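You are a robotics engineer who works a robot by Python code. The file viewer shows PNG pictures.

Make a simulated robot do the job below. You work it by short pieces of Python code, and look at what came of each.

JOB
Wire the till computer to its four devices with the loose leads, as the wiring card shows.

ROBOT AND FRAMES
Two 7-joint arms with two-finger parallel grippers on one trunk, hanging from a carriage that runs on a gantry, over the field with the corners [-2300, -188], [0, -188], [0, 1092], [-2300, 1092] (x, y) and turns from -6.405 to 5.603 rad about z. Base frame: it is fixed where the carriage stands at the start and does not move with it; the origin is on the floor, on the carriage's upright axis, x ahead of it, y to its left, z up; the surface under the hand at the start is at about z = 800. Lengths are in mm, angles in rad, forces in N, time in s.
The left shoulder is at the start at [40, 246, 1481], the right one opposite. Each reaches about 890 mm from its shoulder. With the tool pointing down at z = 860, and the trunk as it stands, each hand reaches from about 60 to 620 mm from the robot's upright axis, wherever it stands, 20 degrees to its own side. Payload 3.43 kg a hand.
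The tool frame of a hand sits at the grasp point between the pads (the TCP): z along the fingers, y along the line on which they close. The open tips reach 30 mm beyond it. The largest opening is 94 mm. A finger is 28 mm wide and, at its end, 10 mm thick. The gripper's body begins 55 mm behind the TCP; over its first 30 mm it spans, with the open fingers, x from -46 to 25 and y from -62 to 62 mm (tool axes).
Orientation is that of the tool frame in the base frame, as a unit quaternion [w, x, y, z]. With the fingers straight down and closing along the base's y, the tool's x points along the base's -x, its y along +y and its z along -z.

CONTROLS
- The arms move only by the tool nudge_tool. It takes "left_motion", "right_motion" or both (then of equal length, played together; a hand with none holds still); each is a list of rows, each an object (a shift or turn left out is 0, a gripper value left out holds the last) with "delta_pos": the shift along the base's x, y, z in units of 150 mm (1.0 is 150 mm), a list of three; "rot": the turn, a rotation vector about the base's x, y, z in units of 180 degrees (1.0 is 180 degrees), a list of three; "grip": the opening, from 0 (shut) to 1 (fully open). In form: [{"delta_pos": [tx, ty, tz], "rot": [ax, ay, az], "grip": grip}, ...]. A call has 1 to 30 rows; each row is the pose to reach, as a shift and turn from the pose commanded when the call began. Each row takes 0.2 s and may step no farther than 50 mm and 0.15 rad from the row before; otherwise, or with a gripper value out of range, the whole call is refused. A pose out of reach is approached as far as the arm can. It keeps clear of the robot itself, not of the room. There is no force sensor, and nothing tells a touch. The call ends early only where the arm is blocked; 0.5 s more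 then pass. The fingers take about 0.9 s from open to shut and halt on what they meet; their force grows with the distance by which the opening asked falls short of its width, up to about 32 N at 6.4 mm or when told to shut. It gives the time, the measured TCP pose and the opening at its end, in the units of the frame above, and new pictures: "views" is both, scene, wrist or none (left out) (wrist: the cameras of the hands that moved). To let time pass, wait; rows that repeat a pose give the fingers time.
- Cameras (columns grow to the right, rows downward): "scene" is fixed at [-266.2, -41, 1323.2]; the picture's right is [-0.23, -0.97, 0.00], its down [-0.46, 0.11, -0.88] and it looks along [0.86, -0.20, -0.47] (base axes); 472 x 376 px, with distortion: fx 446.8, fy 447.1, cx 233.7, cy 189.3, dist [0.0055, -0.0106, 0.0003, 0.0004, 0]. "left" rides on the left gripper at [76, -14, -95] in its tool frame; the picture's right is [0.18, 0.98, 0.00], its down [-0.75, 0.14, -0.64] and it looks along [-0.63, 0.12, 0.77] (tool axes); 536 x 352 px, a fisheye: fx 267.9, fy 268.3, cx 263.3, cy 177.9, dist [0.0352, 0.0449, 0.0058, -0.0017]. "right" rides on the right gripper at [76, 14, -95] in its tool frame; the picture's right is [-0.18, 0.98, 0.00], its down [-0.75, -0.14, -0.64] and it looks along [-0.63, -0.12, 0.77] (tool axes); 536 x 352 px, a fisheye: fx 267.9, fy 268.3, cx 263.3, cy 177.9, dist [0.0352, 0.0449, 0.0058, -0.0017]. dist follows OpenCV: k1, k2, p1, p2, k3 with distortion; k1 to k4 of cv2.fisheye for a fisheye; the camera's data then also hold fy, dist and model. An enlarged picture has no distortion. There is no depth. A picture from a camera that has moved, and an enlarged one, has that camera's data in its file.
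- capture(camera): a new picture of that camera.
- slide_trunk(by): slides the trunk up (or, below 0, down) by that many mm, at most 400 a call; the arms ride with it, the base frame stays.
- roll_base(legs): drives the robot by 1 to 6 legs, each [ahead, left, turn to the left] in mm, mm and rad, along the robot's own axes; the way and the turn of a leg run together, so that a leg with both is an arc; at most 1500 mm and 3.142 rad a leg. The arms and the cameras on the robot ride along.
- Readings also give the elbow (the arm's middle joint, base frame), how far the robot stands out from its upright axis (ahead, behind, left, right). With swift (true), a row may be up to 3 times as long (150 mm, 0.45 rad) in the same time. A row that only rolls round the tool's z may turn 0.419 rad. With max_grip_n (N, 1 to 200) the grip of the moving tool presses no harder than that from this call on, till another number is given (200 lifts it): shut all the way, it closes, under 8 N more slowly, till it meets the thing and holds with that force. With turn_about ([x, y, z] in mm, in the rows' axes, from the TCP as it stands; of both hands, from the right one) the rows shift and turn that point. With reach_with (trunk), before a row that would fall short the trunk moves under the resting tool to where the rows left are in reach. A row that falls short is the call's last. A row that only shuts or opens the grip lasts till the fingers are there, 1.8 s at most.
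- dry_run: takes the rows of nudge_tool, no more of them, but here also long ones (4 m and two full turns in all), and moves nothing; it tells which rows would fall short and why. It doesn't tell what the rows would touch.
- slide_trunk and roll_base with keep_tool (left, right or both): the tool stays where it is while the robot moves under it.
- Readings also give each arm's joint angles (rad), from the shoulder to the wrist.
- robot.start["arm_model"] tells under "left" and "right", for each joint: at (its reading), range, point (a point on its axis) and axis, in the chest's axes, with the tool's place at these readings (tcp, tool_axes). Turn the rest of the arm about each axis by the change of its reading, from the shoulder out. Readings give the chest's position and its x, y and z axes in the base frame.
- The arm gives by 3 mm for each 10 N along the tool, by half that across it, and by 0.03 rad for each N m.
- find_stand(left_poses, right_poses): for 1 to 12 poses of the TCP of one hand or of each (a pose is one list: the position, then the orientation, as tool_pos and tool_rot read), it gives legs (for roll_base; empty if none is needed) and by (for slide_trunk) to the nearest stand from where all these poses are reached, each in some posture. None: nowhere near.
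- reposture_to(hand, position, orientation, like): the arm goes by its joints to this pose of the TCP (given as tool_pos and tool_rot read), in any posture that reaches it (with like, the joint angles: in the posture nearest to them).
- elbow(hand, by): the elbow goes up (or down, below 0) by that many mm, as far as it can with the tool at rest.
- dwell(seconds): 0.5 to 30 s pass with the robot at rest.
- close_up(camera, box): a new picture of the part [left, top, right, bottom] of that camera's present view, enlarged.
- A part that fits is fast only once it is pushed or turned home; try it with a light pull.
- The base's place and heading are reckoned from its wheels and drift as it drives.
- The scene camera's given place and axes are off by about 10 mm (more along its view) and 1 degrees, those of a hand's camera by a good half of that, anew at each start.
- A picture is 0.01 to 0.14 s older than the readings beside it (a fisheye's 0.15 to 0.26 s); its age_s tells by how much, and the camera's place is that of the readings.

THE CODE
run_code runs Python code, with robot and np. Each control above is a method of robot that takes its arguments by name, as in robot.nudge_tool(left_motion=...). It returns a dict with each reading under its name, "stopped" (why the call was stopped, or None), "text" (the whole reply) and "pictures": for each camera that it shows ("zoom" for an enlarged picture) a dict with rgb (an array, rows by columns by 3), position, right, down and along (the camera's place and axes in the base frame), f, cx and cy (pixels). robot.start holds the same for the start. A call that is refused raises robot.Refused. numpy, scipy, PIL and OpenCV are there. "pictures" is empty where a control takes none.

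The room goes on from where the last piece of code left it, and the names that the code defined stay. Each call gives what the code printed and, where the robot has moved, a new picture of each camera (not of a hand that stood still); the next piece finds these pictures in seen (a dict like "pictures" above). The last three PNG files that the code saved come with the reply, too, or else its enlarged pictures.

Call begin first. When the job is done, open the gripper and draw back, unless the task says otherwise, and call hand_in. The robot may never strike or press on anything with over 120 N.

Request:
begin()

```text
The code runs in /workdir/runs/start0.
time: 0.0
left_tool_pos: [462.6, -22.7, 1105.9]
left_tool_rot: [0.0, 0.0, 1.0, 0.0]
left_opening: 93.9
left_joint angles: [0.347, -0.183, -0.571, 1.595, 0.099, -1.986, 0.504]
left_elbow: [175.8, 168.8, 1178.5]
right_tool_pos: [382.1, -417.7, 1072.2]
right_tool_rot: [-0.002, 0.0, 1.0, 0.0]
right_opening: 94.1
right_joint angles: [0.579, 1.21, -0.81, 1.838, -1.459, -0.342, 2.053]
right_elbow: [134.3, -555.9, 1374.5]
trunk travel left (down, up): [-634.0, 147.0]
robot x, y, heading: [-0.4, -1.1, 0.001]
stands out: [515.0, 94.0, 313.0, 633.0]
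chest position: [-0.1, 0.4, 1481.7]
chest axes: [[1.0, 0.0, 0.0], [0.0, 1.0, 0.0], [0.0, 0.0, 1.0]]
at 0 s; pictures: scene, right, left
```

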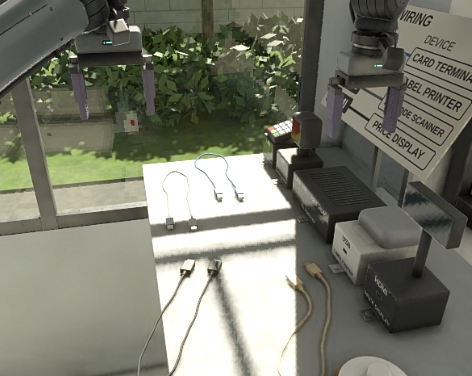

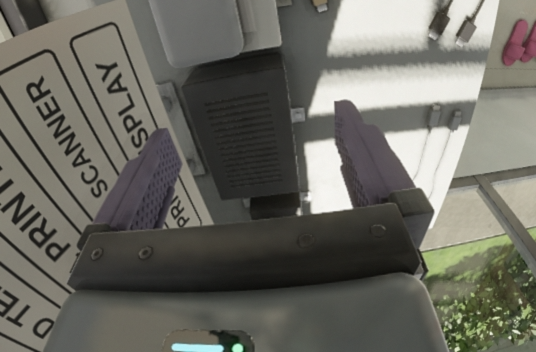

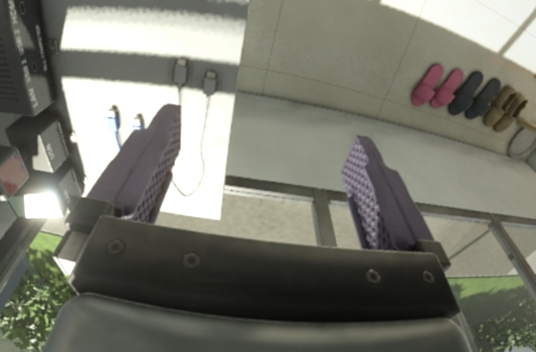

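```python
import numpy as np, cv2
from PIL import Image
print(robot.start.keys())
for k,v in robot.start['pictures'].items():
    print(k,{a:(b if a!='rgb' else b.shape) for a,b in v.items()})
print(robot.start['arm_model'])
r=robot.close_up(camera='scene',box=[312,0,472,190])
Image.fromarray(r['pictures']['zoom']['rgb']).save('a.png')
print({a:(b if a!='rgb' else b.shape) for a,b in r['pictures']['zoom'].items()})
r=robot.close_up(camera='scene',box=[250,100,472,350])
Image.fromarray(r['pictures']['zoom']['rgb']).save('b.png')
r=robot.close_up(camera='scene',box=[130,140,350,376])
Image.fromarray(r['pictures']['zoom']['rgb']).save('c.png')
```

```text
dict_keys(['stopped', 'text', 'time', 'left_tool_pos', 'left_tool_rot', 'left_opening', 'left_joint angles', 'left_elbow', 'right_tool_pos', 'right_tool_rot', 'right_opening', 'right_joint angles', 'right_elbow', 'trunk travel left (down, up)', 'robot x, y, heading', 'stands out', 'chest position', 'chest axes', 'pictures', 'arm_model'])
scene {'position': array([-266.2,  -41. , 1323.2]), 'right': array([-0.2322, -0.9727,  0.    ]), 'down': array([-0.4579,  0.1093, -0.8822]), 'along': array([ 0.8581, -0.2048, -0.4708]), 'f': 446.8, 'cx': 233.7, 'cy': 189.3, 'fy': 447.1, 'dist': array([ 0.0055, -0.0106,  0.0003,  0.0004,  0.    ]), 'model': 'radial', 'age_s': 0.088, 'rgb': (376, 472, 3)}
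right {'position': array([ 303.1, -405.1, 1167.1]), 'right': array([1.832e-01, 9.831e-01, 1.000e-04]), 'down': array([ 0.7534, -0.1404,  0.6424]), 'along': array([ 0.6315, -0.1176, -0.7664]), 'f': 267.9, 'cx': 263.3, 'cy': 177.9, 'fy': 268.3, 'dist': array([ 0.0352,  0.0449,  0.0058, -0.0017]), 'model': 'fisheye', 'age_s': 0.252, 'rgb': (352, 536, 3)}
left {'position': array([ 386.2,  -36.8, 1200.5]), 'right': array([-0.1848,  0.9828,  0.0016]), 'down': array([0.7548, 0.1408, 0.6407]), 'along': array([ 0.6294,  0.1196, -0.7678]), 'f': 267.9, 'cx': 263.3, 'cy': 177.9, 'fy': 268.3, 'dist': array([ 0.0352,  0.0449,  0.0058, -0.0017]), 'model': 'fisheye', 'age_s': 0.239, 'rgb': (352, 536, 3)}
{'left': {'at': [0.34732, -0.18256, -0.57107, 1.59558, 0.09983, -1.98618, 0.5037], 'range': [[-1.15192, 2.96706], [-0.40143, 2.56563], [-2.56563, 2.56563], [0.03491, 2.51327], [-1.46608, 1.46608], [-2.00713, 2.00713], [-3.00197, 3.00197]], 'point': [[40.0, 173.2, 0.0], [40.0, 246.2, 0.0], [74.0, 227.7, -94.0], [177.1, 168.0, -301.4], [400.2, 12.8, -216.4], [462.8, -21.7, -184.9], [462.8, -21.7, -239.9]], 'axis': [[0.0, -1.0, 0.0], [0.9403, 0.0, 0.3403], [-0.3347, 0.1816, 0.9247], [-0.5602, -0.8273, -0.0403], [-0.3534, 0.1947, 0.915], [-0.4827, -0.8758, 0.0], [0.0, 0.0, 1.0]], 'slides': [False, False, False, False, False, False, False], 'tcp': [462.8, -21.7, -374.9], 'tool_axes': [[-1.0, 0.0, 0.0], [0.0, 1.0, 0.0], [0.0, 0.0, -1.0]]}, 'right': {'at': [0.57962, 1.20986, -0.80948, 1.83748, -1.45997, -0.34243, 2.05198], 'range': [[-1.15192, 2.96706], [-0.40143, 2.56563], [-2.56563, 2.56563], [0.03491, 2.51327], [-1.46608, 1.46608], [-2.00713, 2.00713], [-3.00197, 3.00197]], 'point': [[40.0, -173.2, 0.0], [40.0, -246.2, 0.0], [59.7, -341.3, -30.0], [135.2, -555.2, -106.0], [393.3, -441.7, -145.9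], [381.2, -418.5, -219.6], [381.2, -418.6, -274.6]], 'axis': [[0.0, -1.0, 0.0], [-0.8366, 0.0, -0.5478], [0.1934, -0.9356, -0.2954], [0.2521, -0.2436, 0.9365], [0.4365, -0.8351, -0.3347], [0.8863, 0.4632, 0.0], [0.0006, -0.001, -1.0]], 'slides': [False, False, False, False, False, False, False], 'tcp': [381.3, -418.7, -409.6], 'tool_axes': [[-1.0, -0.0003, -0.0006], [-0.0003, 1.0, -0.001], [0.0006, -0.001, -1.0]]}}
{'position': array([-266.2,  -41. , 1323.2]), 'right': array([-0.2322, -0.9727,  0.    ]), 'down': array([-0.4579,  0.1093, -0.8822]), 'along': array([ 0.8581, -0.2048, -0.4708]), 'f': 885.6, 'cx': -1.3, 'cy': 374.8, 'age_s': 0.088, 'rgb': (376, 472, 3)}
at 0 s; pictures: a.png, b.png, c.png
```

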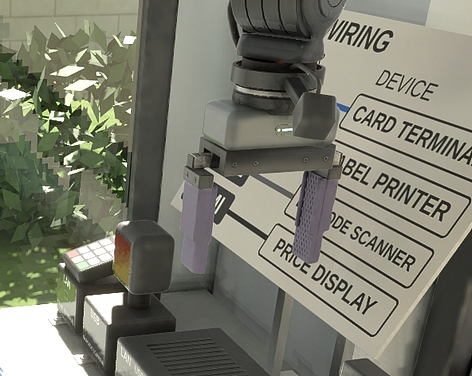

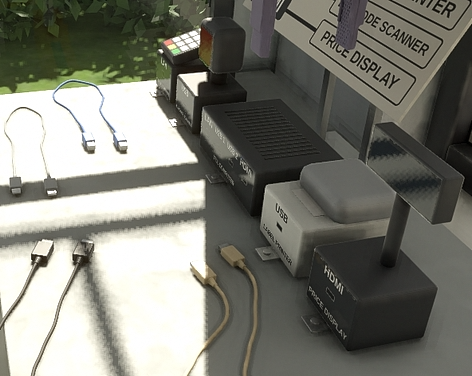

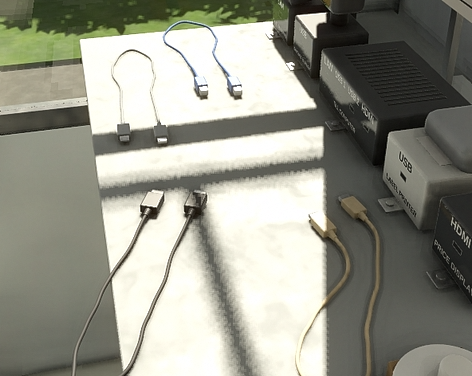

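```python
from scipy.spatial.transform import Rotation as Rot
np.set_printoptions(precision=1,suppress=True,linewidth=150)
def ray(p,u,v):
    fx=p['f'];fy=p.get('fy',fx)
    K=np.array([[fx,0,p['cx']],[0,fy,p['cy']],[0,0,1.]])
    m=p.get('model')
    pt=np.array([[[u,v]]],float)
    if m=='fisheye': x,y=cv2.fisheye.undistortPoints(pt,K,np.array(p['dist'],float))[0,0]
    elif m=='radial': x,y=cv2.undistortPoints(pt,K,np.array(p['dist'],float))[0,0]
    else: x,y=(u-p['cx'])/fx,(v-p['cy'])/fy
    d=x*np.array(p['right'])+y*np.array(p['down'])+np.array(p['along'])
    return np.array(p['position'],float),d/np.linalg.norm(d)
def onplane(p,u,v,val=800,ax=2):
    o,d=ray(p,u,v);return o+d*(val-o[ax])/d[ax]
def proj(p,X):
    X=np.atleast_2d(np.array(X,float))-p['position']
    c=np.stack([X@p['right'],X@p['down'],X@p['along']],1)
    fx=p['f'];fy=p.get('fy',fx)
    K=np.array([[fx,0,p['cx']],[0,fy,p['cy']],[0,0,1.]])
    m=p.get('model')
    if m=='fisheye': return cv2.fisheye.projectPoints(c[:,None,:],np.zeros(3),np.zeros(3),K,np.array(p['dist'],float))[0][:,0]
    if m=='radial': return cv2.projectPoints(c,np.zeros(3),np.zeros(3),K,np.array(p['dist'],float))[0][:,0]
    return np.stack([fx*c[:,0]/c[:,2]+p['cx'],fy*c[:,1]/c[:,2]+p['cy']],1)
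def tri(obs):
    A=np.zeros((3,3));b=np.zeros(3);rs=[]
    for p,u,v in obs:
        o,d=ray(p,u,v);M=np.eye(3)-np.outer(d,d);A+=M;b+=M@o;rs.append((o,M))
    X=np.linalg.solve(A,b)
    return X,np.array([np.linalg.norm(M@(X-o)) for o,M in rs])
S0=robot.start['pictures']['scene']
for n,(u,v) in dict(grayA=(170,224),grayB=(194,225),blueA=(219,197),blueB=(240,197),blkA=(188,267),blkB=(214,267),tanA=(294,283),tanB=(313,270),tabcorner=(143,164),tabedge=(167,376),disp1=(361,301),disp2=(390,333),disp3=(440,324),prn1=(333,262),prn2=(356,285),pc1=(293,202),pc2=(326,243),scan1=(276,175),scan2=(289,189),term=(264,162),grayloop=(175,172),blueloop=(208,154),cup=(372,372)).items():
    print(n,onplane(S0,u,v))
```

```text
grayA [564.  -96.9 800. ]
grayB [ 547.9 -147.   800. ]
blueA [ 657.3 -225.   800. ]
blueB [ 645.6 -274.2  800. ]
blkA [ 406.4 -113.4  800. ]
blkB [ 395.1 -160.8  800. ]
tanA [ 317.1 -290.9  800. ]
tanB [ 343.7 -338.   800. ]
tabcorner [891.4 -57.8 800. ]
tabedge [171.5 -49.8 800. ]
disp1 [ 247. -385.  800.]
disp2 [ 171.  -394.6  800. ]
disp3 [ 169.7 -481.9  800. ]
prn1 [ 357.5 -384.4  800. ]
prn2 [ 286.6 -396.   800. ]
pc1 [ 593. -390.  800.]
pc2 [ 419.  -397.1  800. ]
scan1 [ 739.5 -396.1  800. ]
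scan2 [ 657.  -402.9  800. ]
term [ 825.9 -389.1  800. ]
grayloop [ 819.8 -138.3  800. ]
blueloop [ 917.6 -246.4  800. ]
cup [ 111.3 -331.2  800. ]
at 0 s; pictures: none, as the robot has not moved
```

```python
import time
ST=dict(robot.start)
def upd(r):
    for k,v in r.items():
        if k not in('pictures',): ST[k]=v
    return r
def q2R(q): return Rot.from_quat([q[1],q[2],q[3],q[0]])
def R2q(R):
    x,y,z,w=R.as_quat();return [w,x,y,z]
def pose(h): return np.array(ST[h+'_tool_pos'],float),q2R(ST[h+'_tool_rot'])
DOWN=Rot.from_matrix(np.diag([-1.,1,-1]))
def ori(yaw=0,tilt=0,roll=0):
    # yaw deg about z from DOWN (camera looks along heading yaw); tilt>0: fingers swing toward the looking direction
    return Rot.from_euler('z',yaw,degrees=True)*Rot.from_euler('x',roll,degrees=True)*Rot.from_euler('y',-tilt,degrees=True)*DOWN
def rows_to(h,wps,step=40,rstep=0.13,grip=None):
    p0,R0=pose(h);rows=[];pa,Ra=p0,R0
    for pb,Rb in wps:
        pb=pa if pb is None else np.array(pb,float);Rb=Ra if Rb is None else Rb
        rv=(Rb*Ra.inv()).as_rotvec()
        n=max(1,int(np.ceil(np.linalg.norm(pb-pa)/step)),int(np.ceil(np.linalg.norm(rv)/rstep)))
        for i in range(1,n+1):
            p=pa+(pb-pa)*i/n;R=Rot.from_rotvec(rv*i/n)*Ra
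            row={'delta_pos':((p-p0)/150).tolist(),'rot':((R*R0.inv()).as_rotvec()/np.pi).tolist()}
            if grip is not None: row['grip']=grip
            rows.append(row)
        pa,Ra=pb,Rb
    return rows
def show(h):
    p,R=pose(h);M=R.as_matrix()
    print(h,'pos',p,'x',np.round(M[:,0],3).tolist(),'z',np.round(M[:,2],3).tolist(),'open',ST[h+'_opening'],'q',np.round(ST[h+'_joint angles'],2).tolist(),'elb',ST[h+'_elbow'],'t',ST['time'])
def dry(h,wps,**k):
    r=robot.dry_run(**{h+'_motion':rows_to(h,wps,**k)});print(r['text'])
def go(h,wps,step=40,rstep=0.13,grip=None,quiet=False,**k):
    r=upd(robot.nudge_tool(**{h+'_motion':rows_to(h,wps,step,rstep,grip)},**k))
    if r['stopped']: print('STOPPED',r['stopped'])
    if not quiet: show(h)
    return r
def save(p,name,scale=1):
    im=Image.fromarray(p['rgb'] if isinstance(p,dict) else p)
    if scale!=1: im=im.resize((int(im.width*scale),int(im.height*scale)),Image.LANCZOS)
    im.save(name)
def cap(c): return robot.capture(camera=c)['pictures'][c]
def zoom(c,box): return robot.close_up(camera=c,box=[int(b) for b in box])['pictures']['zoom']
print(ori(-90,30).as_matrix())
dry('right',[([400,-230,1050],ori(-90,40))])
dry('left',[([500,-50,1050],ori(-90,40))])
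```

```text
[[-0.   1.   0. ]
 [ 0.9  0.  -0.5]
 [-0.5  0.  -0.9]]
right hand would fall short: row 5, 6, 7, 8, 9, 10, 11, 12, 13 (row 5: joint 5, 7 at its end (1 is at the shoulder); short by 8.0 mm and 0.07 rad; the last pose is in reach with the trunk moved by -100.0 mm; with reach_with the robot looks for a place from which the rows are in reach)
left hand would fall short: row 2, 3, 4, 5, 6, 7, 8, 9, 10, 11, 12, 13 (row 2: the arm would meet the robot's body; short by 4.0 mm and 0.105 rad; another posture of the arm reaches the last pose; with reach_with the robot looks for a place from which the rows are in reach)
at 0 s; pictures: scene
```

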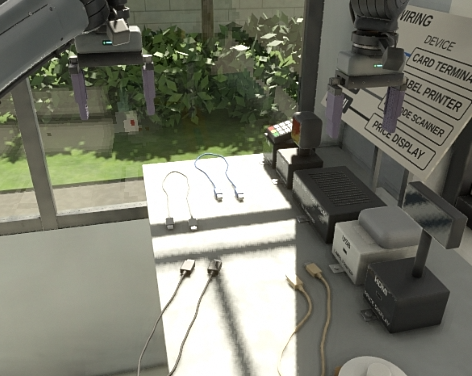

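```python
from scipy.optimize import least_squares
AM=robot.start['arm_model']
def rodr(a,t):
    K=np.array([[0,-a[2],a[1]],[a[2],0,-a[0]],[-a[1],a[0],0]]);return np.eye(3)+np.sin(t)*K+(1-np.cos(t))*K@K
for h in AM:
    m=AM[h];m['ax']=[np.array(a)/np.linalg.norm(a) for a in m['axis']];m['pt']=[np.array(p,float) for p in m['point']];m['rng']=np.array(m['range'])
def fk(h,q,stand=None,full=False):
    m=AM[h];R=np.eye(3);t=np.zeros(3);pts=[];axs=[]
    for i in range(7):
        pts.append(R@m['pt'][i]+t);axs.append(R@m['ax'][i])
        Ri=rodr(m['ax'][i],q[i]-m['at'][i]);ti=m['pt'][i]-Ri@m['pt'][i]
        t=R@ti+t;R=R@Ri
    p=R@np.array(m['tcp'])+t;M=R@np.array(m['tool_axes']).T
    if stand is None: stand=cur_stand()
    C=rodr([0,0,1],stand[3]);c=np.array(stand[:3],float)
    if full: return C@p+c,C@M,np.array(pts)@C.T+c,np.array(axs)@C.T
    return C@p+c,C@M
def cur_stand():
    return [*ST['chest position'],np.arctan2(ST['chest axes'][0][1],ST['chest axes'][0][0])]
def ik1(h,p,R,q0,stand,marg=0.0,it=60,center=0.0):
    m=AM[h];lo=m['rng'][:,0]+marg;hi=m['rng'][:,1]-marg;q=np.clip(np.array(q0,float),lo,hi);Rm=R.as_matrix()
    mid=(lo+hi)/2;w=(hi-lo)/2
    for k in range(it):
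        pp,M,pts,axs=fk(h,q,stand,True)
        e=np.r_[(p-pp)/300,cv2.Rodrigues(Rm@M.T)[0].ravel()]
        J=np.vstack([np.cross(axs,pp-pts).T/300,axs.T])
        if np.linalg.norm(e)<1e-3 and (center==0 or k>it-20): break
        free=np.ones(7,bool)
        for _ in range(3):
            Jf=J*free;Jp=Jf.T@np.linalg.inv(Jf@Jf.T+1e-3*np.eye(6));dq=Jp@e
            if center and k<it-20: dq+=(np.eye(7)-Jp@Jf)@(-center*free*((q-mid)/w)**3)
            bad=((q<=lo+1e-6)&(dq<0))|((q>=hi-1e-6)&(dq>0))
            if not bad.any(): break
            free&=~bad
        dq*=min(1,0.4/(np.abs(dq).max()+1e-9));q=np.clip(q+dq,lo,hi)
    return q,np.linalg.norm(e)
def margin(h,q):
    r=AM[h]['rng'];return min((q-r[:,0]).min(),(r[:,1]-q).min())
def iks(h,p,R,stand=None,n=12,seed=0):
    stand=stand or cur_stand();rs=np.random.RandomState(seed);r=AM[h]['rng'];out=[]
    for i in range(n):
        q,e=ik1(h,np.array(p,float),R,r[:,0]+(r[:,1]-r[:,0])*(0.15+0.7*rs.rand(7)),stand,center=0.5)
        if e<3e-3 and not any(np.abs(q-o).max()<0.3 for o in out): out.append(q)
    return sorted(out,key=lambda q:-margin(h,q))
for h in ('left','right'):
    print(h,fk(h,np.zeros(7),[0,0,0,0],True))
t=time.time()
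for h,p in(('left',[500,-50,1050]),('right',[400,-230,1050])):
    for q in iks(h,p,ori(-90,40)): print(h,np.round(q,2).tolist(),round(margin(h,q),2),fk(h,q,None,True)[2][3])
print(time.time()-t)
```

```text
left (array([  40. ,  246.2, -889.9]), array([[-1., -0.,  0.],
       [-0.,  1.,  0.],
       [-0.,  0., -1.]]), array([[  40. ,  173.2,    0. ],
       [  40. ,  246.2,    0. ],
       [  40. ,  246.2, -101.7],
       [  71.3,  246.2, -338.8],
       [  40. ,  246.2, -621.8],
       [  40. ,  246.2, -699.9],
       [  40. ,  246.2, -754.9]]), array([[ 0., -1.,  0.],
       [ 1.,  0., -0.],
       [ 0.,  0.,  1.],
       [ 0., -1.,  0.],
       [ 1., -0., -0.],
       [ 0., -1., -0.],
       [-0., -0.,  1.]]))
right (array([  40.2, -246.2, -890.1]), array([[-1.,  0.,  0.],
       [ 0.,  1., -0.],
       [-0., -0., -1.]]), array([[  40. , -173.2,    0. ],
       [  40. , -246.2,    0. ],
       [  40.1, -246.2, -101.6],
       [  71.3, -246.2, -338.8],
       [  40.2, -246.3, -621.9],
       [  40.2, -246.3, -700.1],
       [  40.1, -246.2, -755.1]]), array([[ 0., -1.,  0.],
       [-1.,  0., -0.],
       [ 0., -0., -1.],
       [ 0., -1.,  0.],
       [-1., -0., -0.],
       [ 0., -1.,  0.],
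       [ 0., -0., -1.]]))
left [0.99, 0.35, -1.36, 1.33, -0.9, -0.03, 0.73] 0.56 [ 318.2  335.1 1307.2]
right [1.58, 0.08, -2.39, 1.66, -1.46, -0.05, -1.55] 0.01 [ 379.6 -251.4 1462.5]
0.28116607666015625
at 0 s; pictures: none, as the robot has not moved
```

```python
def repost(h,p,R,like=None):
    k={} if like is None else {'like':[float(x) for x in like]}
    r=upd(robot.reposture_to(hand=h,position=[float(x) for x in p],orientation=[float(x) for x in R2q(R)],**k))
    if r['stopped']: print('STOPPED',r['stopped'])
    show(h);return r
p=[500,-50,1080];R=ori(-90,45)
q=iks('left',p,R)[0];print(np.round(q,2).tolist())
r=repost('left',p,R,q);print(r['text'])
print(fk('left',ST['left_joint angles']))
```

```text
[1.0, 0.41, -1.34, 1.41, -0.87, 0.03, 0.76]
left pos [ 499.7  -50.1 1080. ] x [0.003, 0.706, -0.708] z [-0.001, -0.708, -0.706] open 93.9 q [0.98, 0.4, -1.31, 1.4, -0.89, 0.02, 0.74] elb [315.6, 350.4, 1308.8] t 3.2
time: 3.2
left_tool_pos: [499.7, -50.1, 1080.0]
left_tool_rot: [0.271, 0.654, 0.652, -0.271]
left_opening: 93.9
left_joint angles: [0.984, 0.405, -1.312, 1.405, -0.887, 0.023, 0.745]
left_elbow: [315.6, 350.4, 1308.8]
right_tool_pos: [382.2, -417.7, 1072.2]
right_tool_rot: [-0.002, 0.0, 1.0, 0.0]
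right_opening: 94.1
right_joint angles: [0.579, 1.21, -0.81, 1.836, -1.459, -0.344, 2.051]
right_elbow: [132.1, -553.0, 1378.0]
trunk travel left (down, up): [-634.0, 147.0]
robot x, y, heading: [-0.4, -1.1, 0.001]
stands out: [562.0, 94.0, 430.0, 633.0]
chest position: [-0.1, -1.3, 1482.3]
chest axes: [[1.0, 0.0, 0.0001], [0.0, 1.0, -0.0001], [-0.0001, 0.0001, 1.0]]
(array([ 500. ,  -51. , 1080.6]), array([[ 0. ,  1. ,  0. ],
       [ 0.7, -0. , -0.7],
       [-0.7,  0. , -0.7]]))
at 3 s; pictures: scene, left
```

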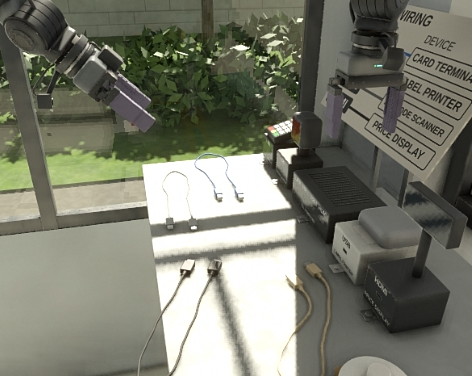

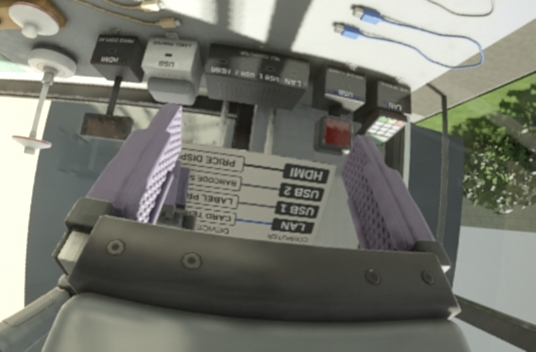

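```python
def saverot(p,name,scale=1.6): save(p['rgb'][::-1,::-1].copy(),name,scale)
z1=zoom('left',[165,135,345,255]);saverot(z1,'a.png')
z2=zoom('left',[195,25,335,120]);saverot(z2,'b.png')
z3=zoom('left',[310,0,500,150]);saverot(z3,'c.png')
```

```text
at 3 s; pictures: a.png, b.png, c.png
```

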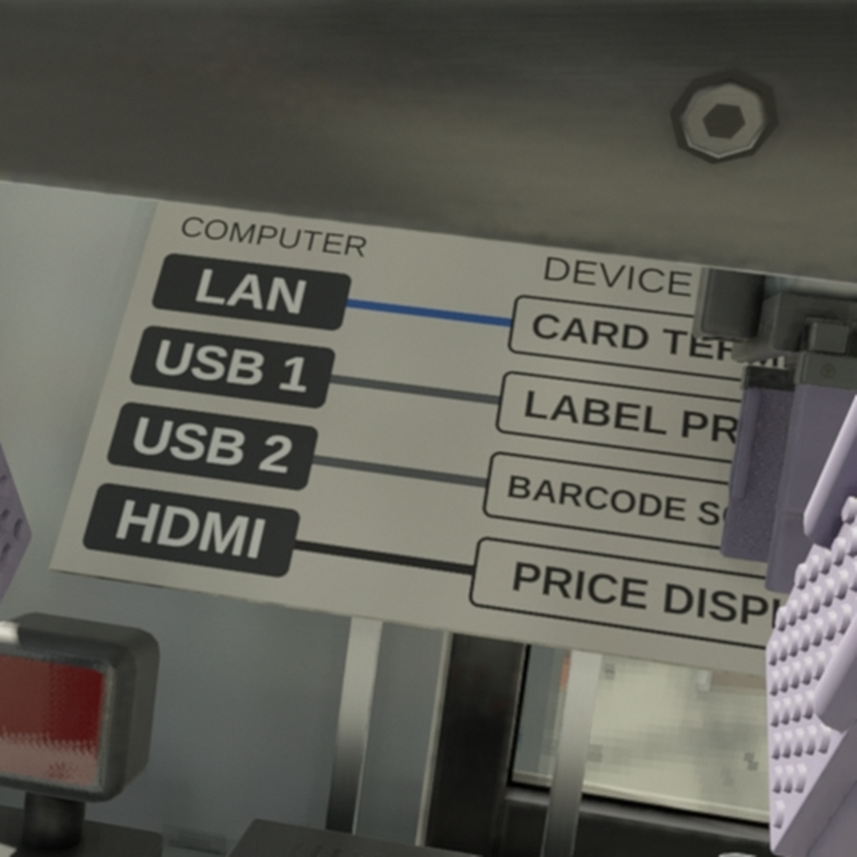

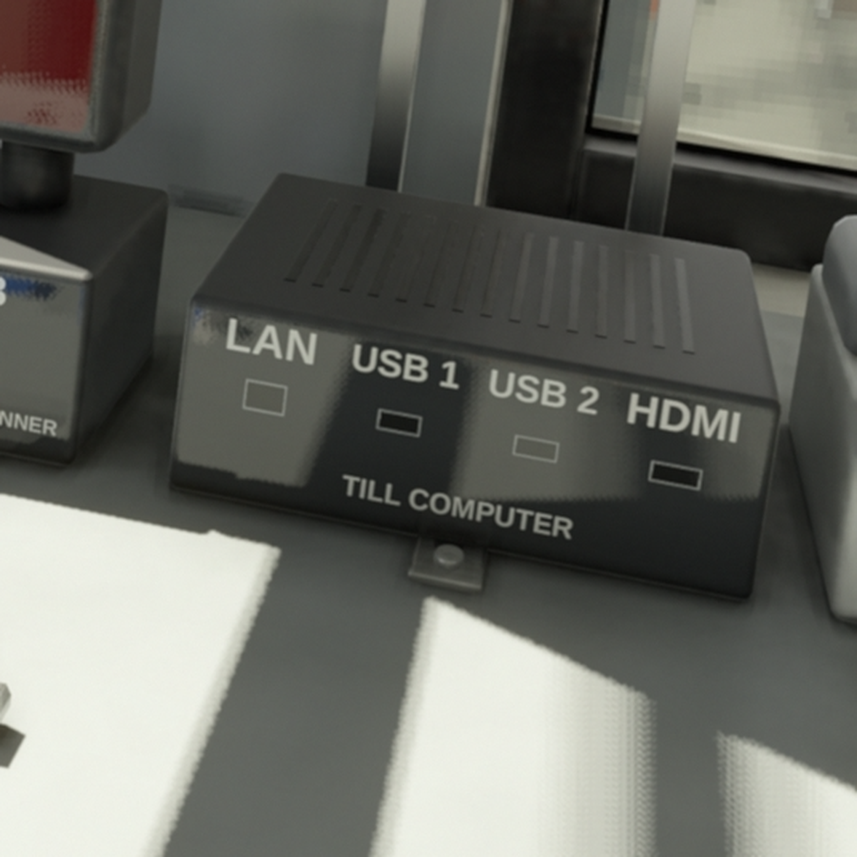

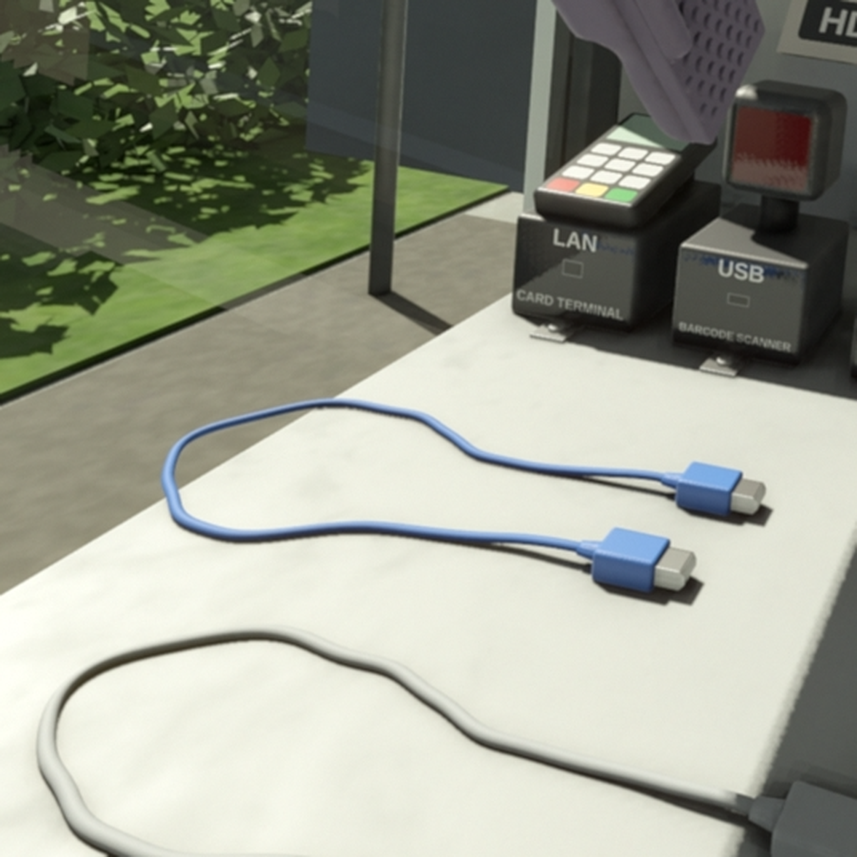

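```python
print({a:(b if a!='rgb' else b.shape) for a,b in z2.items()})
z4=zoom('left',[80,10,215,145]);saverot(z4,'a.png')
z5=zoom('left',[0,0,150,170]);saverot(z5,'b.png')
z6=zoom('left',[315,55,420,160]);saverot(z6,'c.png')
L1=cap('left')
```

```text
{'position': array([ 484.6,   69.9, 1093.4]), 'right': array([ 1. ,  0.1, -0.1]), 'down': array([ 0.1, -0.1,  1. ]), 'along': array([ 0.1, -1. , -0.1]), 'f': 911.0, 'cx': 261.0, 'cy': 660.2, 'age_s': 0.213, 'rgb': (536, 536, 3)}
at 3 s; pictures: a.png, b.png, c.png
```

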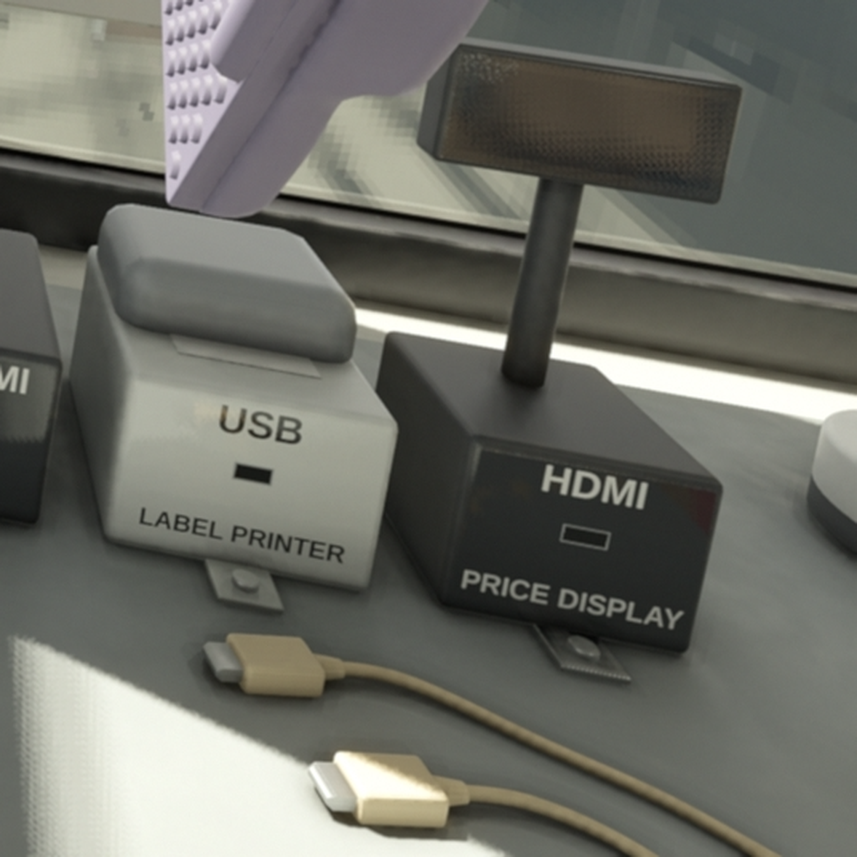

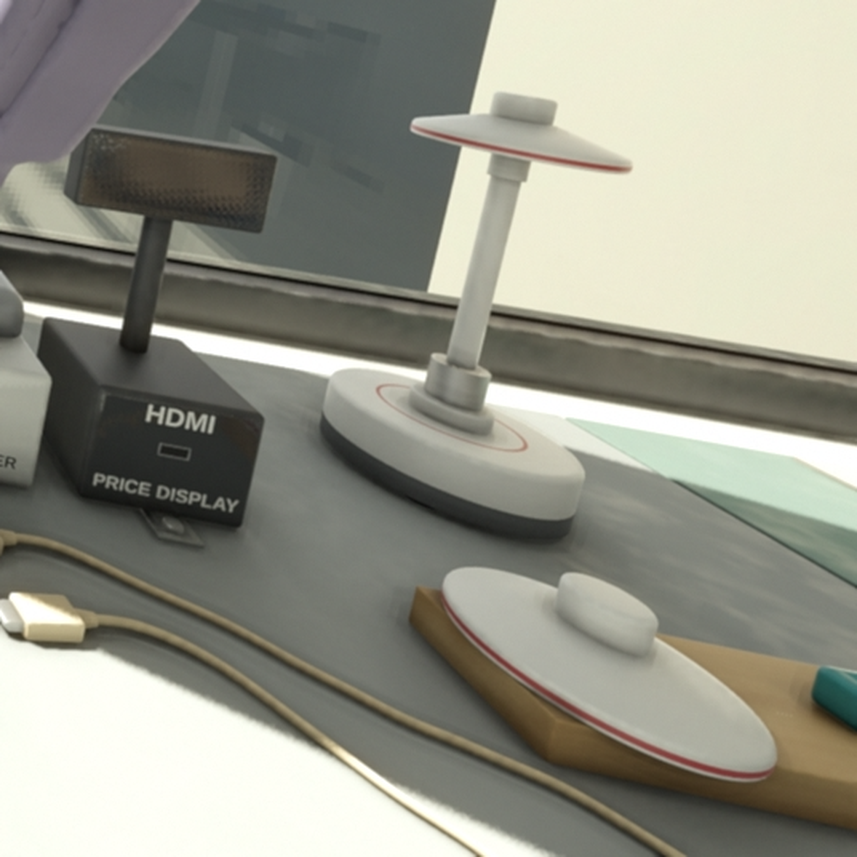

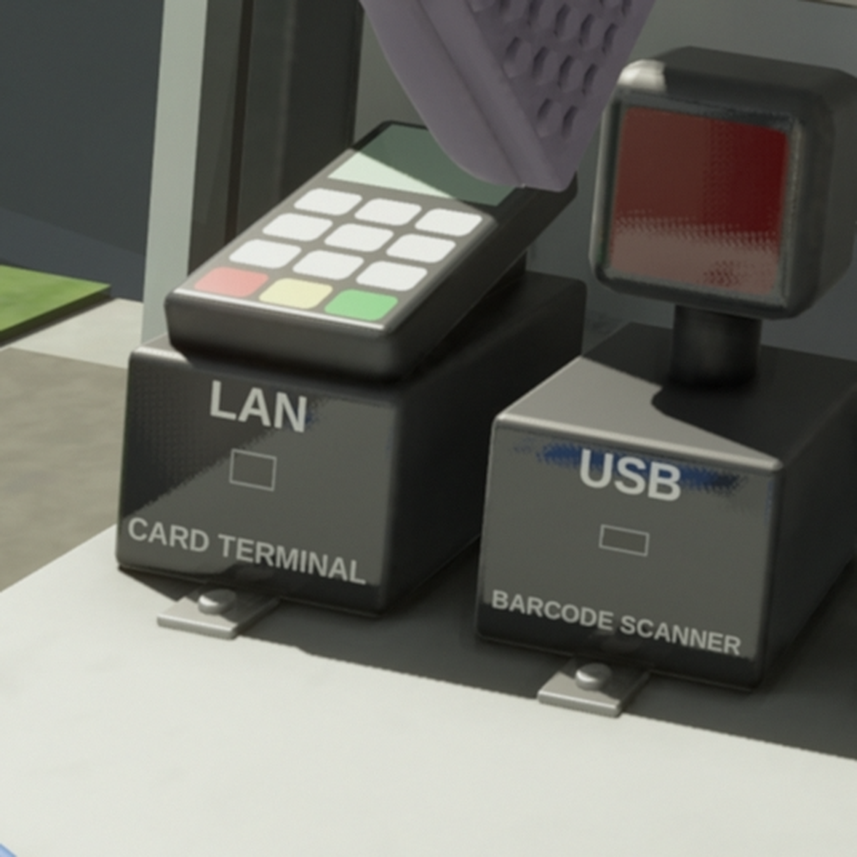

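```python
targets={'gA':([564,-97,832],-180),'gB':([548,-147,832],-180),'bA':([657,-225,832],-180),'bB':([645,-274,832],-180),
'kA':([406,-113,832],0),'kB':([395,-160,832],0),'tA':([317,-291,832],0),'tB':([343,-338,832],0),
'sDisp':([210,-375,860],-90),'sPrn':([322,-375,860],-90),'sH':([445,-375,860],-90),'sL':([570,-375,860],-90),'sScan':([698,-375,860],-90),'sTerm':([795,-375,860],-90)}
def best(h,p,R,stand,q0):
    q,e=ik1(h,np.array(p,float),R,q0,stand,center=0.5,it=45)
    return q,(margin(h,q) if e<3e-3 else -e)
t=time.time()
res=[]
for y in (-188,-100,0):
  for hd in (-60,-45,-30,-15,0):
    for z in (1200,1300):
        st=[0,y,z,np.radians(hd)]
        ms=[best('left',p,ori(yw),st,[0.5,0.5,-0.5,1.3,0,-1,0])[1] for n,(p,yw) in targets.items()]
        print(y,hd,z,np.round(ms,2).tolist())
print(time.time()-t)
```

```text
-188 -60 1200 [-0.02, 0.0, 0.14, 0.1, -0.07, -0.07, -0.03, -0.08, -0.17, -0.17, -0.17, -0.14, 0.0, 0.18]
-188 -60 1300 [0.18, 0.28, 0.34, 0.3, 0.18, 0.18, 0.24, 0.19, 0.11, 0.1, 0.09, 0.13, 0.24, 0.54]
-188 -45 1200 [0.13, 0.09, 0.13, 0.14, -0.03, -0.04, -0.09, -0.11, -0.17, -0.19, -0.17, -0.07, 0.11, 0.37]
-188 -45 1300 [0.35, 0.29, 0.25, 0.24, 0.24, 0.23, 0.19, 0.16, 0.09, 0.09, 0.11, 0.18, 0.41, -0.08]
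-188 -30 1200 [0.13, 0.15, 0.16, 0.16, -0.09, -0.1, -0.12, -0.1, -0.2, -0.16, -0.1, 0.03, 0.38, -0.18]
-188 -30 1300 [0.25, 0.25, 0.17, 0.13, 0.18, 0.18, 0.16, 0.17, 0.1, 0.11, 0.16, 0.28, -0.01, -0.26]
-188 -15 1200 [0.19, 0.21, 0.13, 0.22, -0.1, -0.11, -0.1, -0.06, -0.14, -0.1, -0.01, 0.06, -0.15, -0.41]
-188 -15 1300 [0.24, 0.23, 0.38, 0.28, 0.16, 0.16, 0.17, 0.2, 0.12, 0.15, 0.14, 0.12, -0.23, -0.49]
-188 0 1200 [0.2, 0.2, 0.02, -0.12, -0.09, -0.08, -0.06, 0.0, -0.11, -0.04, -0.07, -0.24, -0.49, -0.71]
-188 0 1300 [0.17, 0.16, -0.11, -0.22, 0.18, 0.18, 0.2, 0.15, 0.15, 0.08, -0.07, -0.49, -0.5, -0.78]
-100 -60 1200 [0.0, 0.16, 0.11, 0.12, -0.03, -0.03, -0.1, -0.11, -0.2, -0.18, -0.16, -0.08, 0.09, 0.41]
-100 -60 1300 [0.51, 0.37, 0.27, 0.25, 0.23, 0.23, 0.17, 0.16, 0.09, 0.09, 0.11, 0.18, 0.37, -0.07]
-100 -45 1200 [0.1, 0.12, 0.15, 0.15, -0.08, -0.09, -0.11, -0.08, -0.16, -0.14, -0.09, 0.03, 0.32, -0.14]
-100 -45 1300 [0.27, 0.25, 0.21, 0.16, 0.2, 0.18, 0.16, 0.17, 0.11, 0.12, 0.17, 0.27, 0.37, -0.22]
-100 -30 1200 [0.17, 0.19, 0.13, 0.09, -0.11, -0.11, -0.09, -0.04, -0.1, -0.07, 0.0, 0.16, -0.1, -0.34]
-100 -30 1300 [0.24, 0.24, 0.31, 0.42, 0.16, 0.16, 0.18, 0.22, 0.15, 0.18, 0.17, 0.23, -0.19, -0.42]
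-100 -15 1200 [0.21, 0.21, 0.21, 0.1, -0.1, -0.09, -0.03, 0.03, -0.04, 0.0, -0.05, -0.17, -0.33, -0.56]
-100 -15 1300 [0.21, 0.2, -0.11, -0.1, 0.17, 0.18, 0.22, 0.11, 0.07, 0.02, -0.06, -0.23, -0.4, -0.64]
-100 0 1200 [0.17, 0.16, -0.26, -0.41, -0.06, -0.04, 0.02, -0.09, -0.12, -0.18, -0.3, -0.45, -0.81, -1.02]
-100 0 1300 [0.14, 0.17, -0.39, -0.57, 0.2, 0.22, 0.08, -0.07, -0.06, -0.15, -0.27, -0.82, -0.87, -1.08]
0 -60 1200 [0.09, 0.1, 0.13, 0.14, -0.08, -0.1, -0.1, -0.07, -0.12, -0.1, -0.05, 0.06, 0.35, -0.15]
0 -60 1300 [0.3, 0.26, 0.22, 0.15, 0.19, 0.17, 0.16, 0.19, 0.14, 0.15, 0.2, 0.31, 0.22, -0.24]
0 -45 1200 [0.14, 0.17, 0.13, 0.08, -0.11, -0.11, -0.05, 0.0, -0.04, -0.01, 0.06, 0.23, -0.11, -0.33]
0 -45 1300 [0.25, 0.24, 0.24, 0.44, 0.16, 0.16, 0.2, 0.26, 0.14, 0.18, 0.21, 0.33, -0.19, -0.41]
0 -30 1200 [0.2, 0.2, 0.34, 0.22, -0.1, -0.08, 0.0, 0.07, -0.07, -0.03, -0.04, -0.07, -0.33, -0.55]
0 -30 1300 [0.22, 0.21, -0.02, -0.11, 0.17, 0.18, 0.17, 0.05, -0.05, -0.03, 0.01, -0.15, -0.42, -0.63]
0 -15 1200 [0.18, 0.16, -0.12, -0.28, -0.05, -0.01, -0.01, -0.17, -0.26, -0.28, -0.33, -0.57, -0.66, -0.78]
0 -15 1300 [0.11, 0.21, -0.24, -0.33, 0.21, 0.24, -0.01, -0.15, -0.21, -0.25, -0.27, -0.56, -0.72, -0.86]
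0 0 1200 [-0.01, -0.36, -0.62, -0.71, 0.01, 0.05, -0.21, -0.36, -0.39, -0.46, -0.56, -0.61, -1.07, -1.41]
0 0 1300 [0.02, -0.23, -0.67, -0.83, 0.15, 0.06, -0.18, -0.34, -0.34, -0.41, -0.71, -1.26, -1.23, -1.47]
2.93772029876709
at 3 s; pictures: none, as the robot has not moved
```

```python
p=[450,60,1150];R=ori(-150,45)
for q in iks('left',p,R): print(np.round(q,2).tolist())
dry('left',[(p,R)])
```

```text
[1.62, 0.25, -2.11, 1.24, -1.11, 0.99, -0.03]
every row is in reach
at 3 s; pictures: scene
```

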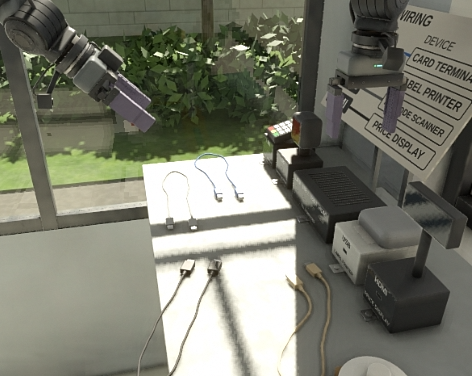

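```python
go('left',[(p,R)])
L2=cap('left');saverot(L2,'a.png',2)
go('left',[([430,80,1270],ori(-165,65))])
L3=cap('left');saverot(L3,'b.png',2)
```

```text
left pos [ 449.7   59.7 1150.2] x [0.609, 0.356, -0.709] z [-0.61, -0.361, -0.705] open 93.9 q [1.56, 0.26, -2.0, 1.2, -1.24, 0.93, -0.11] elb [377.2, 304.7, 1469.8] t 5.6
left pos [ 428.8   80.7 1269.4] x [0.413, 0.111, -0.904] z [-0.875, -0.228, -0.427] open 93.9 q [1.94, 0.08, -2.56, 1.3, -0.65, 1.71, 0.04] elb [365.3, 252.2, 1580.3] t 7.0
at 7 s; pictures: scene, left, a.png, b.png
```

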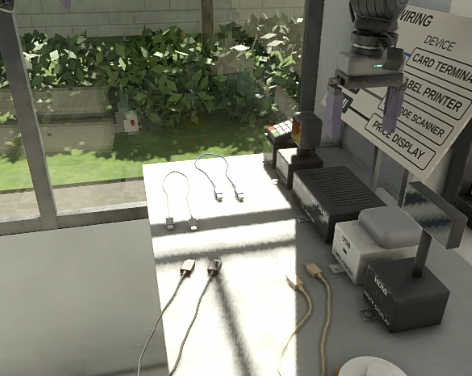

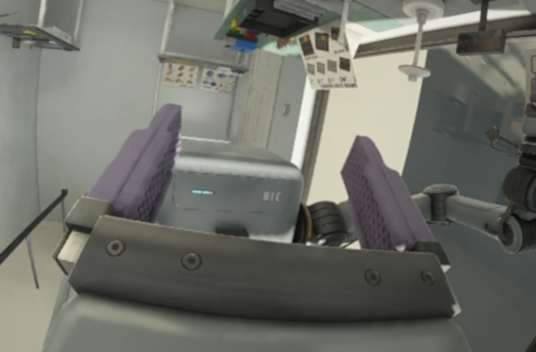

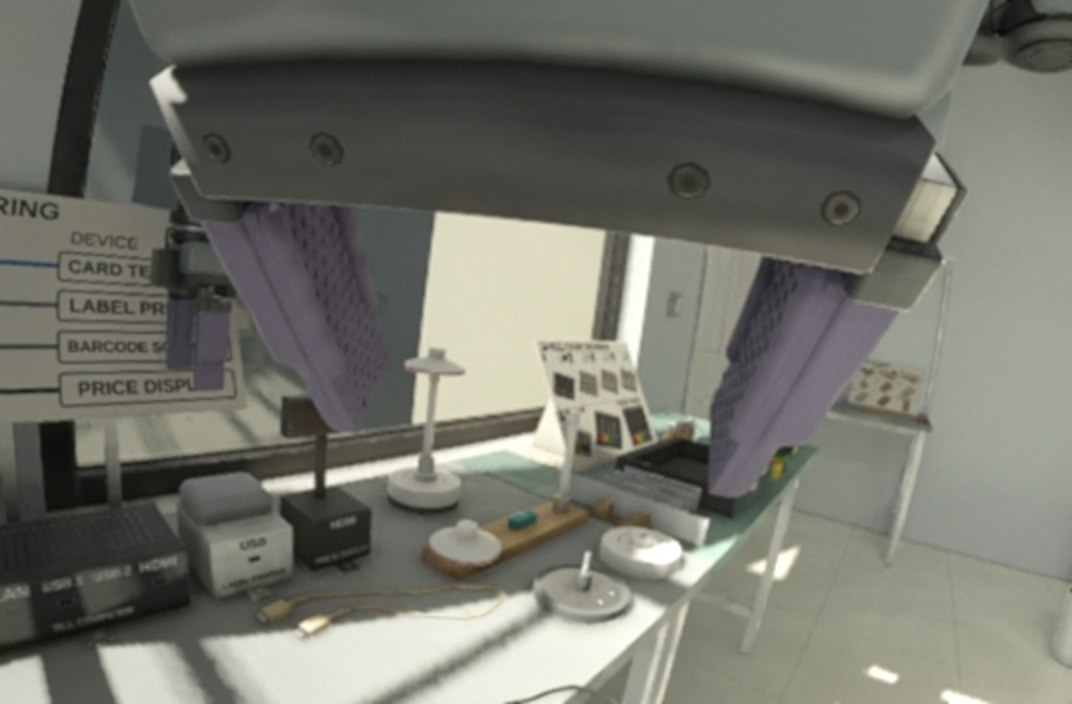

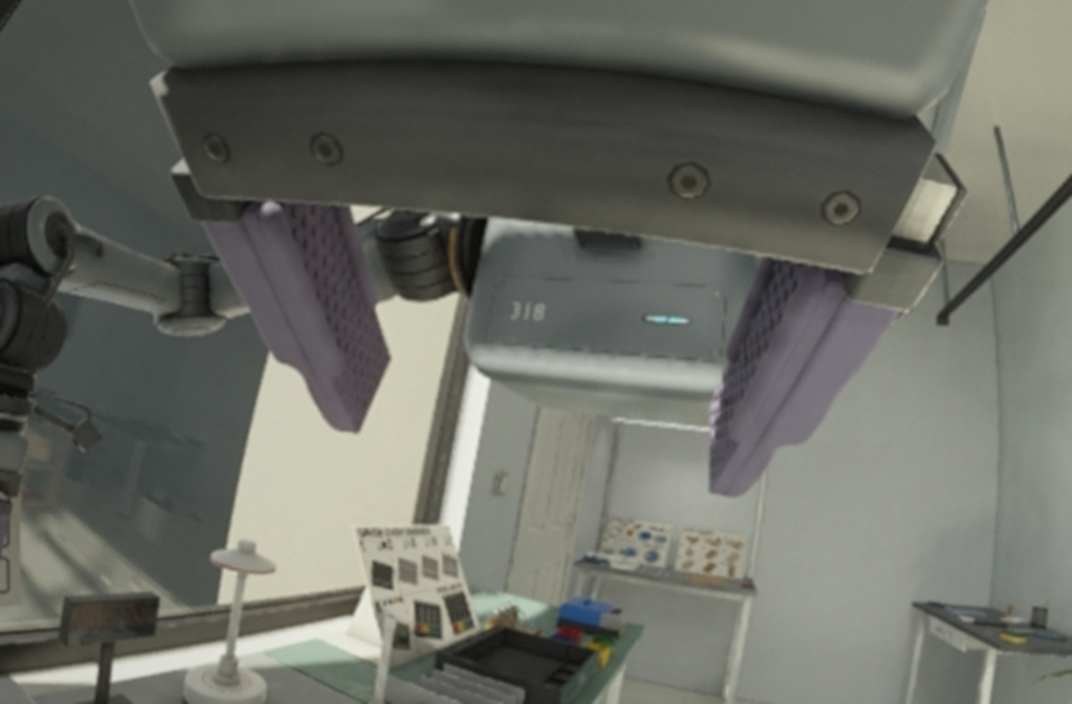

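```python
def rr(p,x,y,s): 
    H,W=p['rgb'].shape[:2];return (p,W-1-((x+.5)/s-.5),H-1-((y+.5)/s-.5))
print('cake top',tri([rr(z5,524,96,1.6),rr(L2,436,351,2),rr(L3,247,543,2)]))
print('display top corner',tri([rr(z5,275,152,1.6),rr(L3,157,595,2)]))
print('other card',tri([rr(L2,538,341,2),rr(L3,354,527,2)]),tri([rr(L2,627,341,2),rr(L3,446,525,2)]))
print('card bottom corner',tri([rr(L2,245,407,2),(S0,413,177)]))
for x,y in((100,500),(500,440),(570,425)): print('table back',onplane(*rr(L2,x,y,2)))
for x,y in((480,355),(720,372)): print('trunk',onplane(*rr(L3,x,y,2),val=90,ax=0))
print('pole',onplane(*rr(L2,565,510,2),val=820), 'disc',onplane(*rr(L2,583,592,2)),'lid',onplane(*rr(L2,465,545,2),val=820),'tan loop',onplane(*rr(L2,503,597,2)),'blk loop',onplane(*rr(L2,590,690,2)))
# right arm parking candidates in chest frame
for q in ([1.5,0.1,0,2.0,0,0,0],[1.2,0.1,0,2.2,0,-1,0],[1.4,0.0,-0.0,1.8,0,-1.0,0]):
    a=fk('right',q,[0,0,0,0],True);print(a[0],a[2][3],a[2][5])
```

```text
cake top (array([ -16.3, -503.3, 1059.4]), array([2.4, 3.4, 1.1]))
display top corner (array([ 150.4, -456. , 1008.2]), array([1.8, 1.8]))
other card (array([-405.9, -611.8, 1062.1]), array([2.1, 2.1])) (array([-783.6, -593.1, 1070.6]), array([4.2, 4.2]))
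card bottom corner (array([ 305.4, -480.3,  994.7]), array([0.3, 0.3]))
table back [ 448.5 -717.7  800. ]
table back [-429.2 -705.9  800. ]
table back [-746.3 -715.3  800. ]
trunk [  90.  -119.9 1348.9]
trunk [  90.   106.7 1352.6]
pole [-163.3 -318.7  820. ] disc [   3.2 -166.7  800. ] lid [  60.1 -326.7  820. ] tan loop [  91.3 -225.9  800. ] blk loop [155.7 -55.2 800. ]
[ 215.3 -259.9  534.5] [ 378.5 -280.     7.4] [ 281.6 -267.9  356.6]
[ 432.3 -268.2  404.2] [ 365.6 -280.   -92.9] [ 304.3 -261.4  263.9]
[ 542.9 -246.2  447.6] [ 379.2 -246.2  -26.7] [ 389.3 -246.2  335.8]
at 7 s; pictures: none, as the robot has not moved
```

```python
print(proj(L3,S0['position']),proj(L2,S0['position']))
for y in (-188,-150,-100):
  for hd in (-90,-75,-65):
    for z in (1340,1380,1420):
        st=[0,y,z,np.radians(hd)]
        ms=[best('left',p,ori(yw),st,[0.5,0.5,-0.5,1.3,0,-1,0])[1] for n,(p,yw) in targets.items()]
        print(y,hd,z,np.round(ms,2).tolist())
```

```text
[[223.  131.7]] [[135.8 238.7]]
-188 -90 1340 [0.06, 0.07, 0.16, 0.18, -0.1, -0.09, 0.0, 0.17, 0.17, 0.2, 0.22, 0.21, 0.26, 0.48]
-188 -90 1380 [0.14, 0.15, 0.25, 0.27, 0.09, 0.11, 0.18, -0.01, 0.29, 0.21, 0.04, 0.29, 0.38, 0.53]
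-188 -90 1420 [0.21, 0.22, 0.36, 0.39, 0.14, 0.16, 0.28, 0.16, 0.4, 0.17, 0.07, 0.33, 0.48, 0.49]
-188 -75 1340 [0.14, 0.16, 0.31, 0.72, -0.0, 0.0, 0.25, 0.34, 0.28, 0.27, 0.22, 0.21, 0.28, 0.56]
-188 -75 1380 [0.22, 0.24, 0.42, 0.72, 0.18, -0.05, 0.24, 0.33, 0.39, 0.4, 0.26, 0.32, 0.41, 0.55]
-188 -75 1420 [0.28, 0.3, 0.84, 0.72, 0.27, 0.33, 0.24, 0.23, 0.5, 0.35, 0.25, 0.41, 0.59, 0.42]
-188 -65 1340 [0.24, 0.28, 0.51, 0.42, 0.0, 0.12, 0.32, 0.33, 0.25, 0.23, 0.21, 0.22, 0.33, 0.54]
-188 -65 1380 [0.3, 0.32, 0.55, 0.48, -0.01, -0.0, 0.44, 0.45, 0.37, 0.36, 0.33, 0.33, 0.48, 0.41]
-188 -65 1420 [0.3, 0.82, 0.59, 0.52, 0.37, 0.26, 0.35, 0.37, 0.48, 0.43, 0.34, 0.45, 0.62, -0.05]
-150 -90 1340 [0.07, 0.09, 0.17, 0.2, -0.08, -0.05, 0.17, 0.3, 0.23, 0.26, 0.23, 0.21, 0.27, 0.54]
-150 -90 1380 [0.16, 0.17, 0.26, 0.3, 0.12, 0.16, 0.0, 0.12, 0.34, 0.3, 0.13, 0.32, 0.4, 0.56]
-150 -90 1420 [0.23, 0.25, 0.38, 0.41, 0.19, 0.22, 0.23, 0.04, 0.46, 0.19, 0.14, 0.38, 0.56, 0.45]
-150 -75 1340 [0.17, 0.2, 0.42, 0.58, 0.0, 0.01, 0.31, 0.34, 0.25, 0.24, 0.21, 0.22, 0.31, 0.6]
-150 -75 1380 [0.24, 0.27, 0.74, 0.61, -0.04, -0.02, 0.36, 0.4, 0.37, 0.36, 0.31, 0.33, 0.45, 0.48]
-150 -75 1420 [0.3, 0.31, 0.74, 0.63, 0.34, 0.31, 0.27, 0.3, 0.48, 0.38, 0.3, 0.45, 0.6, -0.01]
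-150 -65 1340 [0.28, 0.42, 0.43, 0.37, 0.1, 0.25, 0.35, 0.3, 0.22, 0.21, 0.21, 0.24, 0.37, 0.44]
-150 -65 1380 [0.32, 0.72, 0.48, 0.42, 0.0, 0.07, 0.47, 0.42, 0.34, 0.33, 0.32, 0.34, 0.55, -0.03]
-150 -65 1420 [0.86, 0.8, 0.52, 0.46, 0.23, 0.06, 0.4, 0.39, 0.45, 0.43, 0.38, 0.48, 0.68, -0.13]
-100 -90 1340 [0.1, 0.12, 0.2, 0.25, -0.03, 0.0, 0.29, 0.35, 0.26, 0.24, 0.22, 0.22, 0.3, 0.61]
-100 -90 1380 [0.18, 0.2, 0.31, 0.4, 0.18, -0.06, 0.17, 0.26, 0.38, 0.36, 0.23, 0.32, 0.44, 0.49]
-100 -90 1420 [0.26, 0.28, 0.42, 0.52, 0.25, 0.26, 0.11, 0.16, 0.47, 0.26, 0.24, 0.44, 0.59, 0.22]
-100 -75 1340 [0.22, 0.27, 0.57, 0.45, 0.03, 0.18, 0.34, 0.3, 0.21, 0.21, 0.21, 0.24, 0.36, 0.47]
-100 -75 1380 [0.28, 0.31, 0.59, 0.5, -0.01, 0.0, 0.44, 0.42, 0.33, 0.33, 0.32, 0.34, 0.53, -0.01]
-100 -75 1420 [0.32, 0.81, 0.61, 0.53, 0.26, 0.14, 0.34, 0.35, 0.45, 0.39, 0.37, 0.48, 0.68, -0.13]
-100 -65 1340 [0.65, 0.56, 0.37, 0.33, 0.26, 0.34, 0.3, 0.28, 0.2, 0.2, 0.22, 0.26, 0.47, -0.03]
-100 -65 1380 [0.76, 0.61, 0.41, 0.36, 0.09, 0.23, 0.43, 0.4, 0.32, 0.32, 0.33, 0.38, 0.66, -0.14]
-100 -65 1420 [0.78, 0.66, 0.45, 0.4, 0.04, 0.15, 0.42, 0.4, 0.43, 0.42, 0.41, 0.53, 0.52, -0.19]
at 7 s; pictures: none, as the robot has not moved
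```

```python
q0=np.array(ST['right_joint angles'])
for qf in ([1.0,1.6,1.8,1.3,0,0,0],[1.0,1.6,-1.8,1.3,0,0,0],[-0.8,1.6,-2.2,1.3,0,0,0],[-0.8,1.6,2.2,1.3,0,0,0],[0.58,1.4,-0.6,0.5,0,0,1.0]):
    qf=np.array(qf,float);print(qf)
    for s in (0.25,0.5,0.75,1):
        a=fk('right',q0+(qf-q0)*s,[0,0,0,0],True);print('   ',a[0],a[2][3],a[2][5])
```

```text
[1.  1.6 1.8 1.3 0.  0.  0. ]
    [ 592.3 -520.9  -44.9] [ 122.7 -572.1  -52.5] [ 430.2 -530.7   53.7]
    [ 402.5 -659.   393.5] [  88.7 -582.8   -9.5] [ 240.  -633.8  298.3]
    [-100.8 -735.4  515.6] [  43.9 -586.2   13.4] [ -84.8 -686.4  332.7]
    [-494.6 -746.5  193.7] [   2.2 -584.    15.9] [-320.9 -701.   131.5]
[ 1.   1.6 -1.8  1.3  0.   0.   0. ]
    [ 415.5 -468.8 -438.1] [ 124.2 -566.3  -79.1] [ 388.5 -474.4 -250.1]
    [ 440.4 -555.4 -448.1] [ 106.6 -575.4  -54.5] [ 378.3 -550.6 -268.6]
    [ 442.5 -665.9 -432.2] [  82.7 -582.1  -33.5] [ 345.1 -637.6 -271.5]
    [ 413.1 -778.1 -389.1] [  53.4 -585.8  -17.1] [ 286.9 -722.1 -258.6]
[-0.8  1.6 -2.2  1.3  0.   0.   0. ]
    [ 138.7 -469.1 -568.4] [  79.  -565.9 -109.8] [ 213.6 -471.9 -393.7]
    [-166.2 -558.3 -562.8] [  32.5 -575.2  -86.4] [ -35.  -550.2 -425.6]
    [-415.3 -669.3 -372.3] [   8.9 -582.2  -43.8] [-248.  -639.2 -287.4]
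    [-497.5 -775.4  -67.6] [  16.2 -585.6    2.5] [-317.4 -720.3  -42.9]
[-0.8  1.6  2.2  1.3  0.   0.   0. ]
    [ 535.6 -531.6 -235.3] [  91.2 -572.9  -80.3] [ 417.5 -539.6  -86.8]
    [ 557.1 -676.3   66.2] [  59.9 -583.7  -38.6] [ 372.5 -644.9   98.5]
    [ 407.9 -740.3  381.4] [  47.  -586.3    5.3] [ 258.1 -689.   276.3]
    [ 144.9 -749.2  556.4] [  52.5 -584.1   37.7] [ 112.7 -702.7  375. ]
[ 0.6  1.4 -0.6  0.5  0.   0.   1. ]
    [ 483.  -527.8 -401.2] [ 127.3 -561.9  -92.1] [ 427.9 -529.9 -219.4]
    [ 539.2 -699.9 -347.9] [ 119.3 -567.8  -77.8] [ 431.1 -662.9 -196.1]
    [ 508.8 -892.8 -250.1] [ 111.1 -572.9  -63.3] [ 380.2 -792.4 -152.9]
    [  384.9 -1045.8  -122.5] [ 102.7 -577.1  -48.6] [ 278.7 -890.3  -97.6]
at 7 s; pictures: none, as the robot has not moved
```

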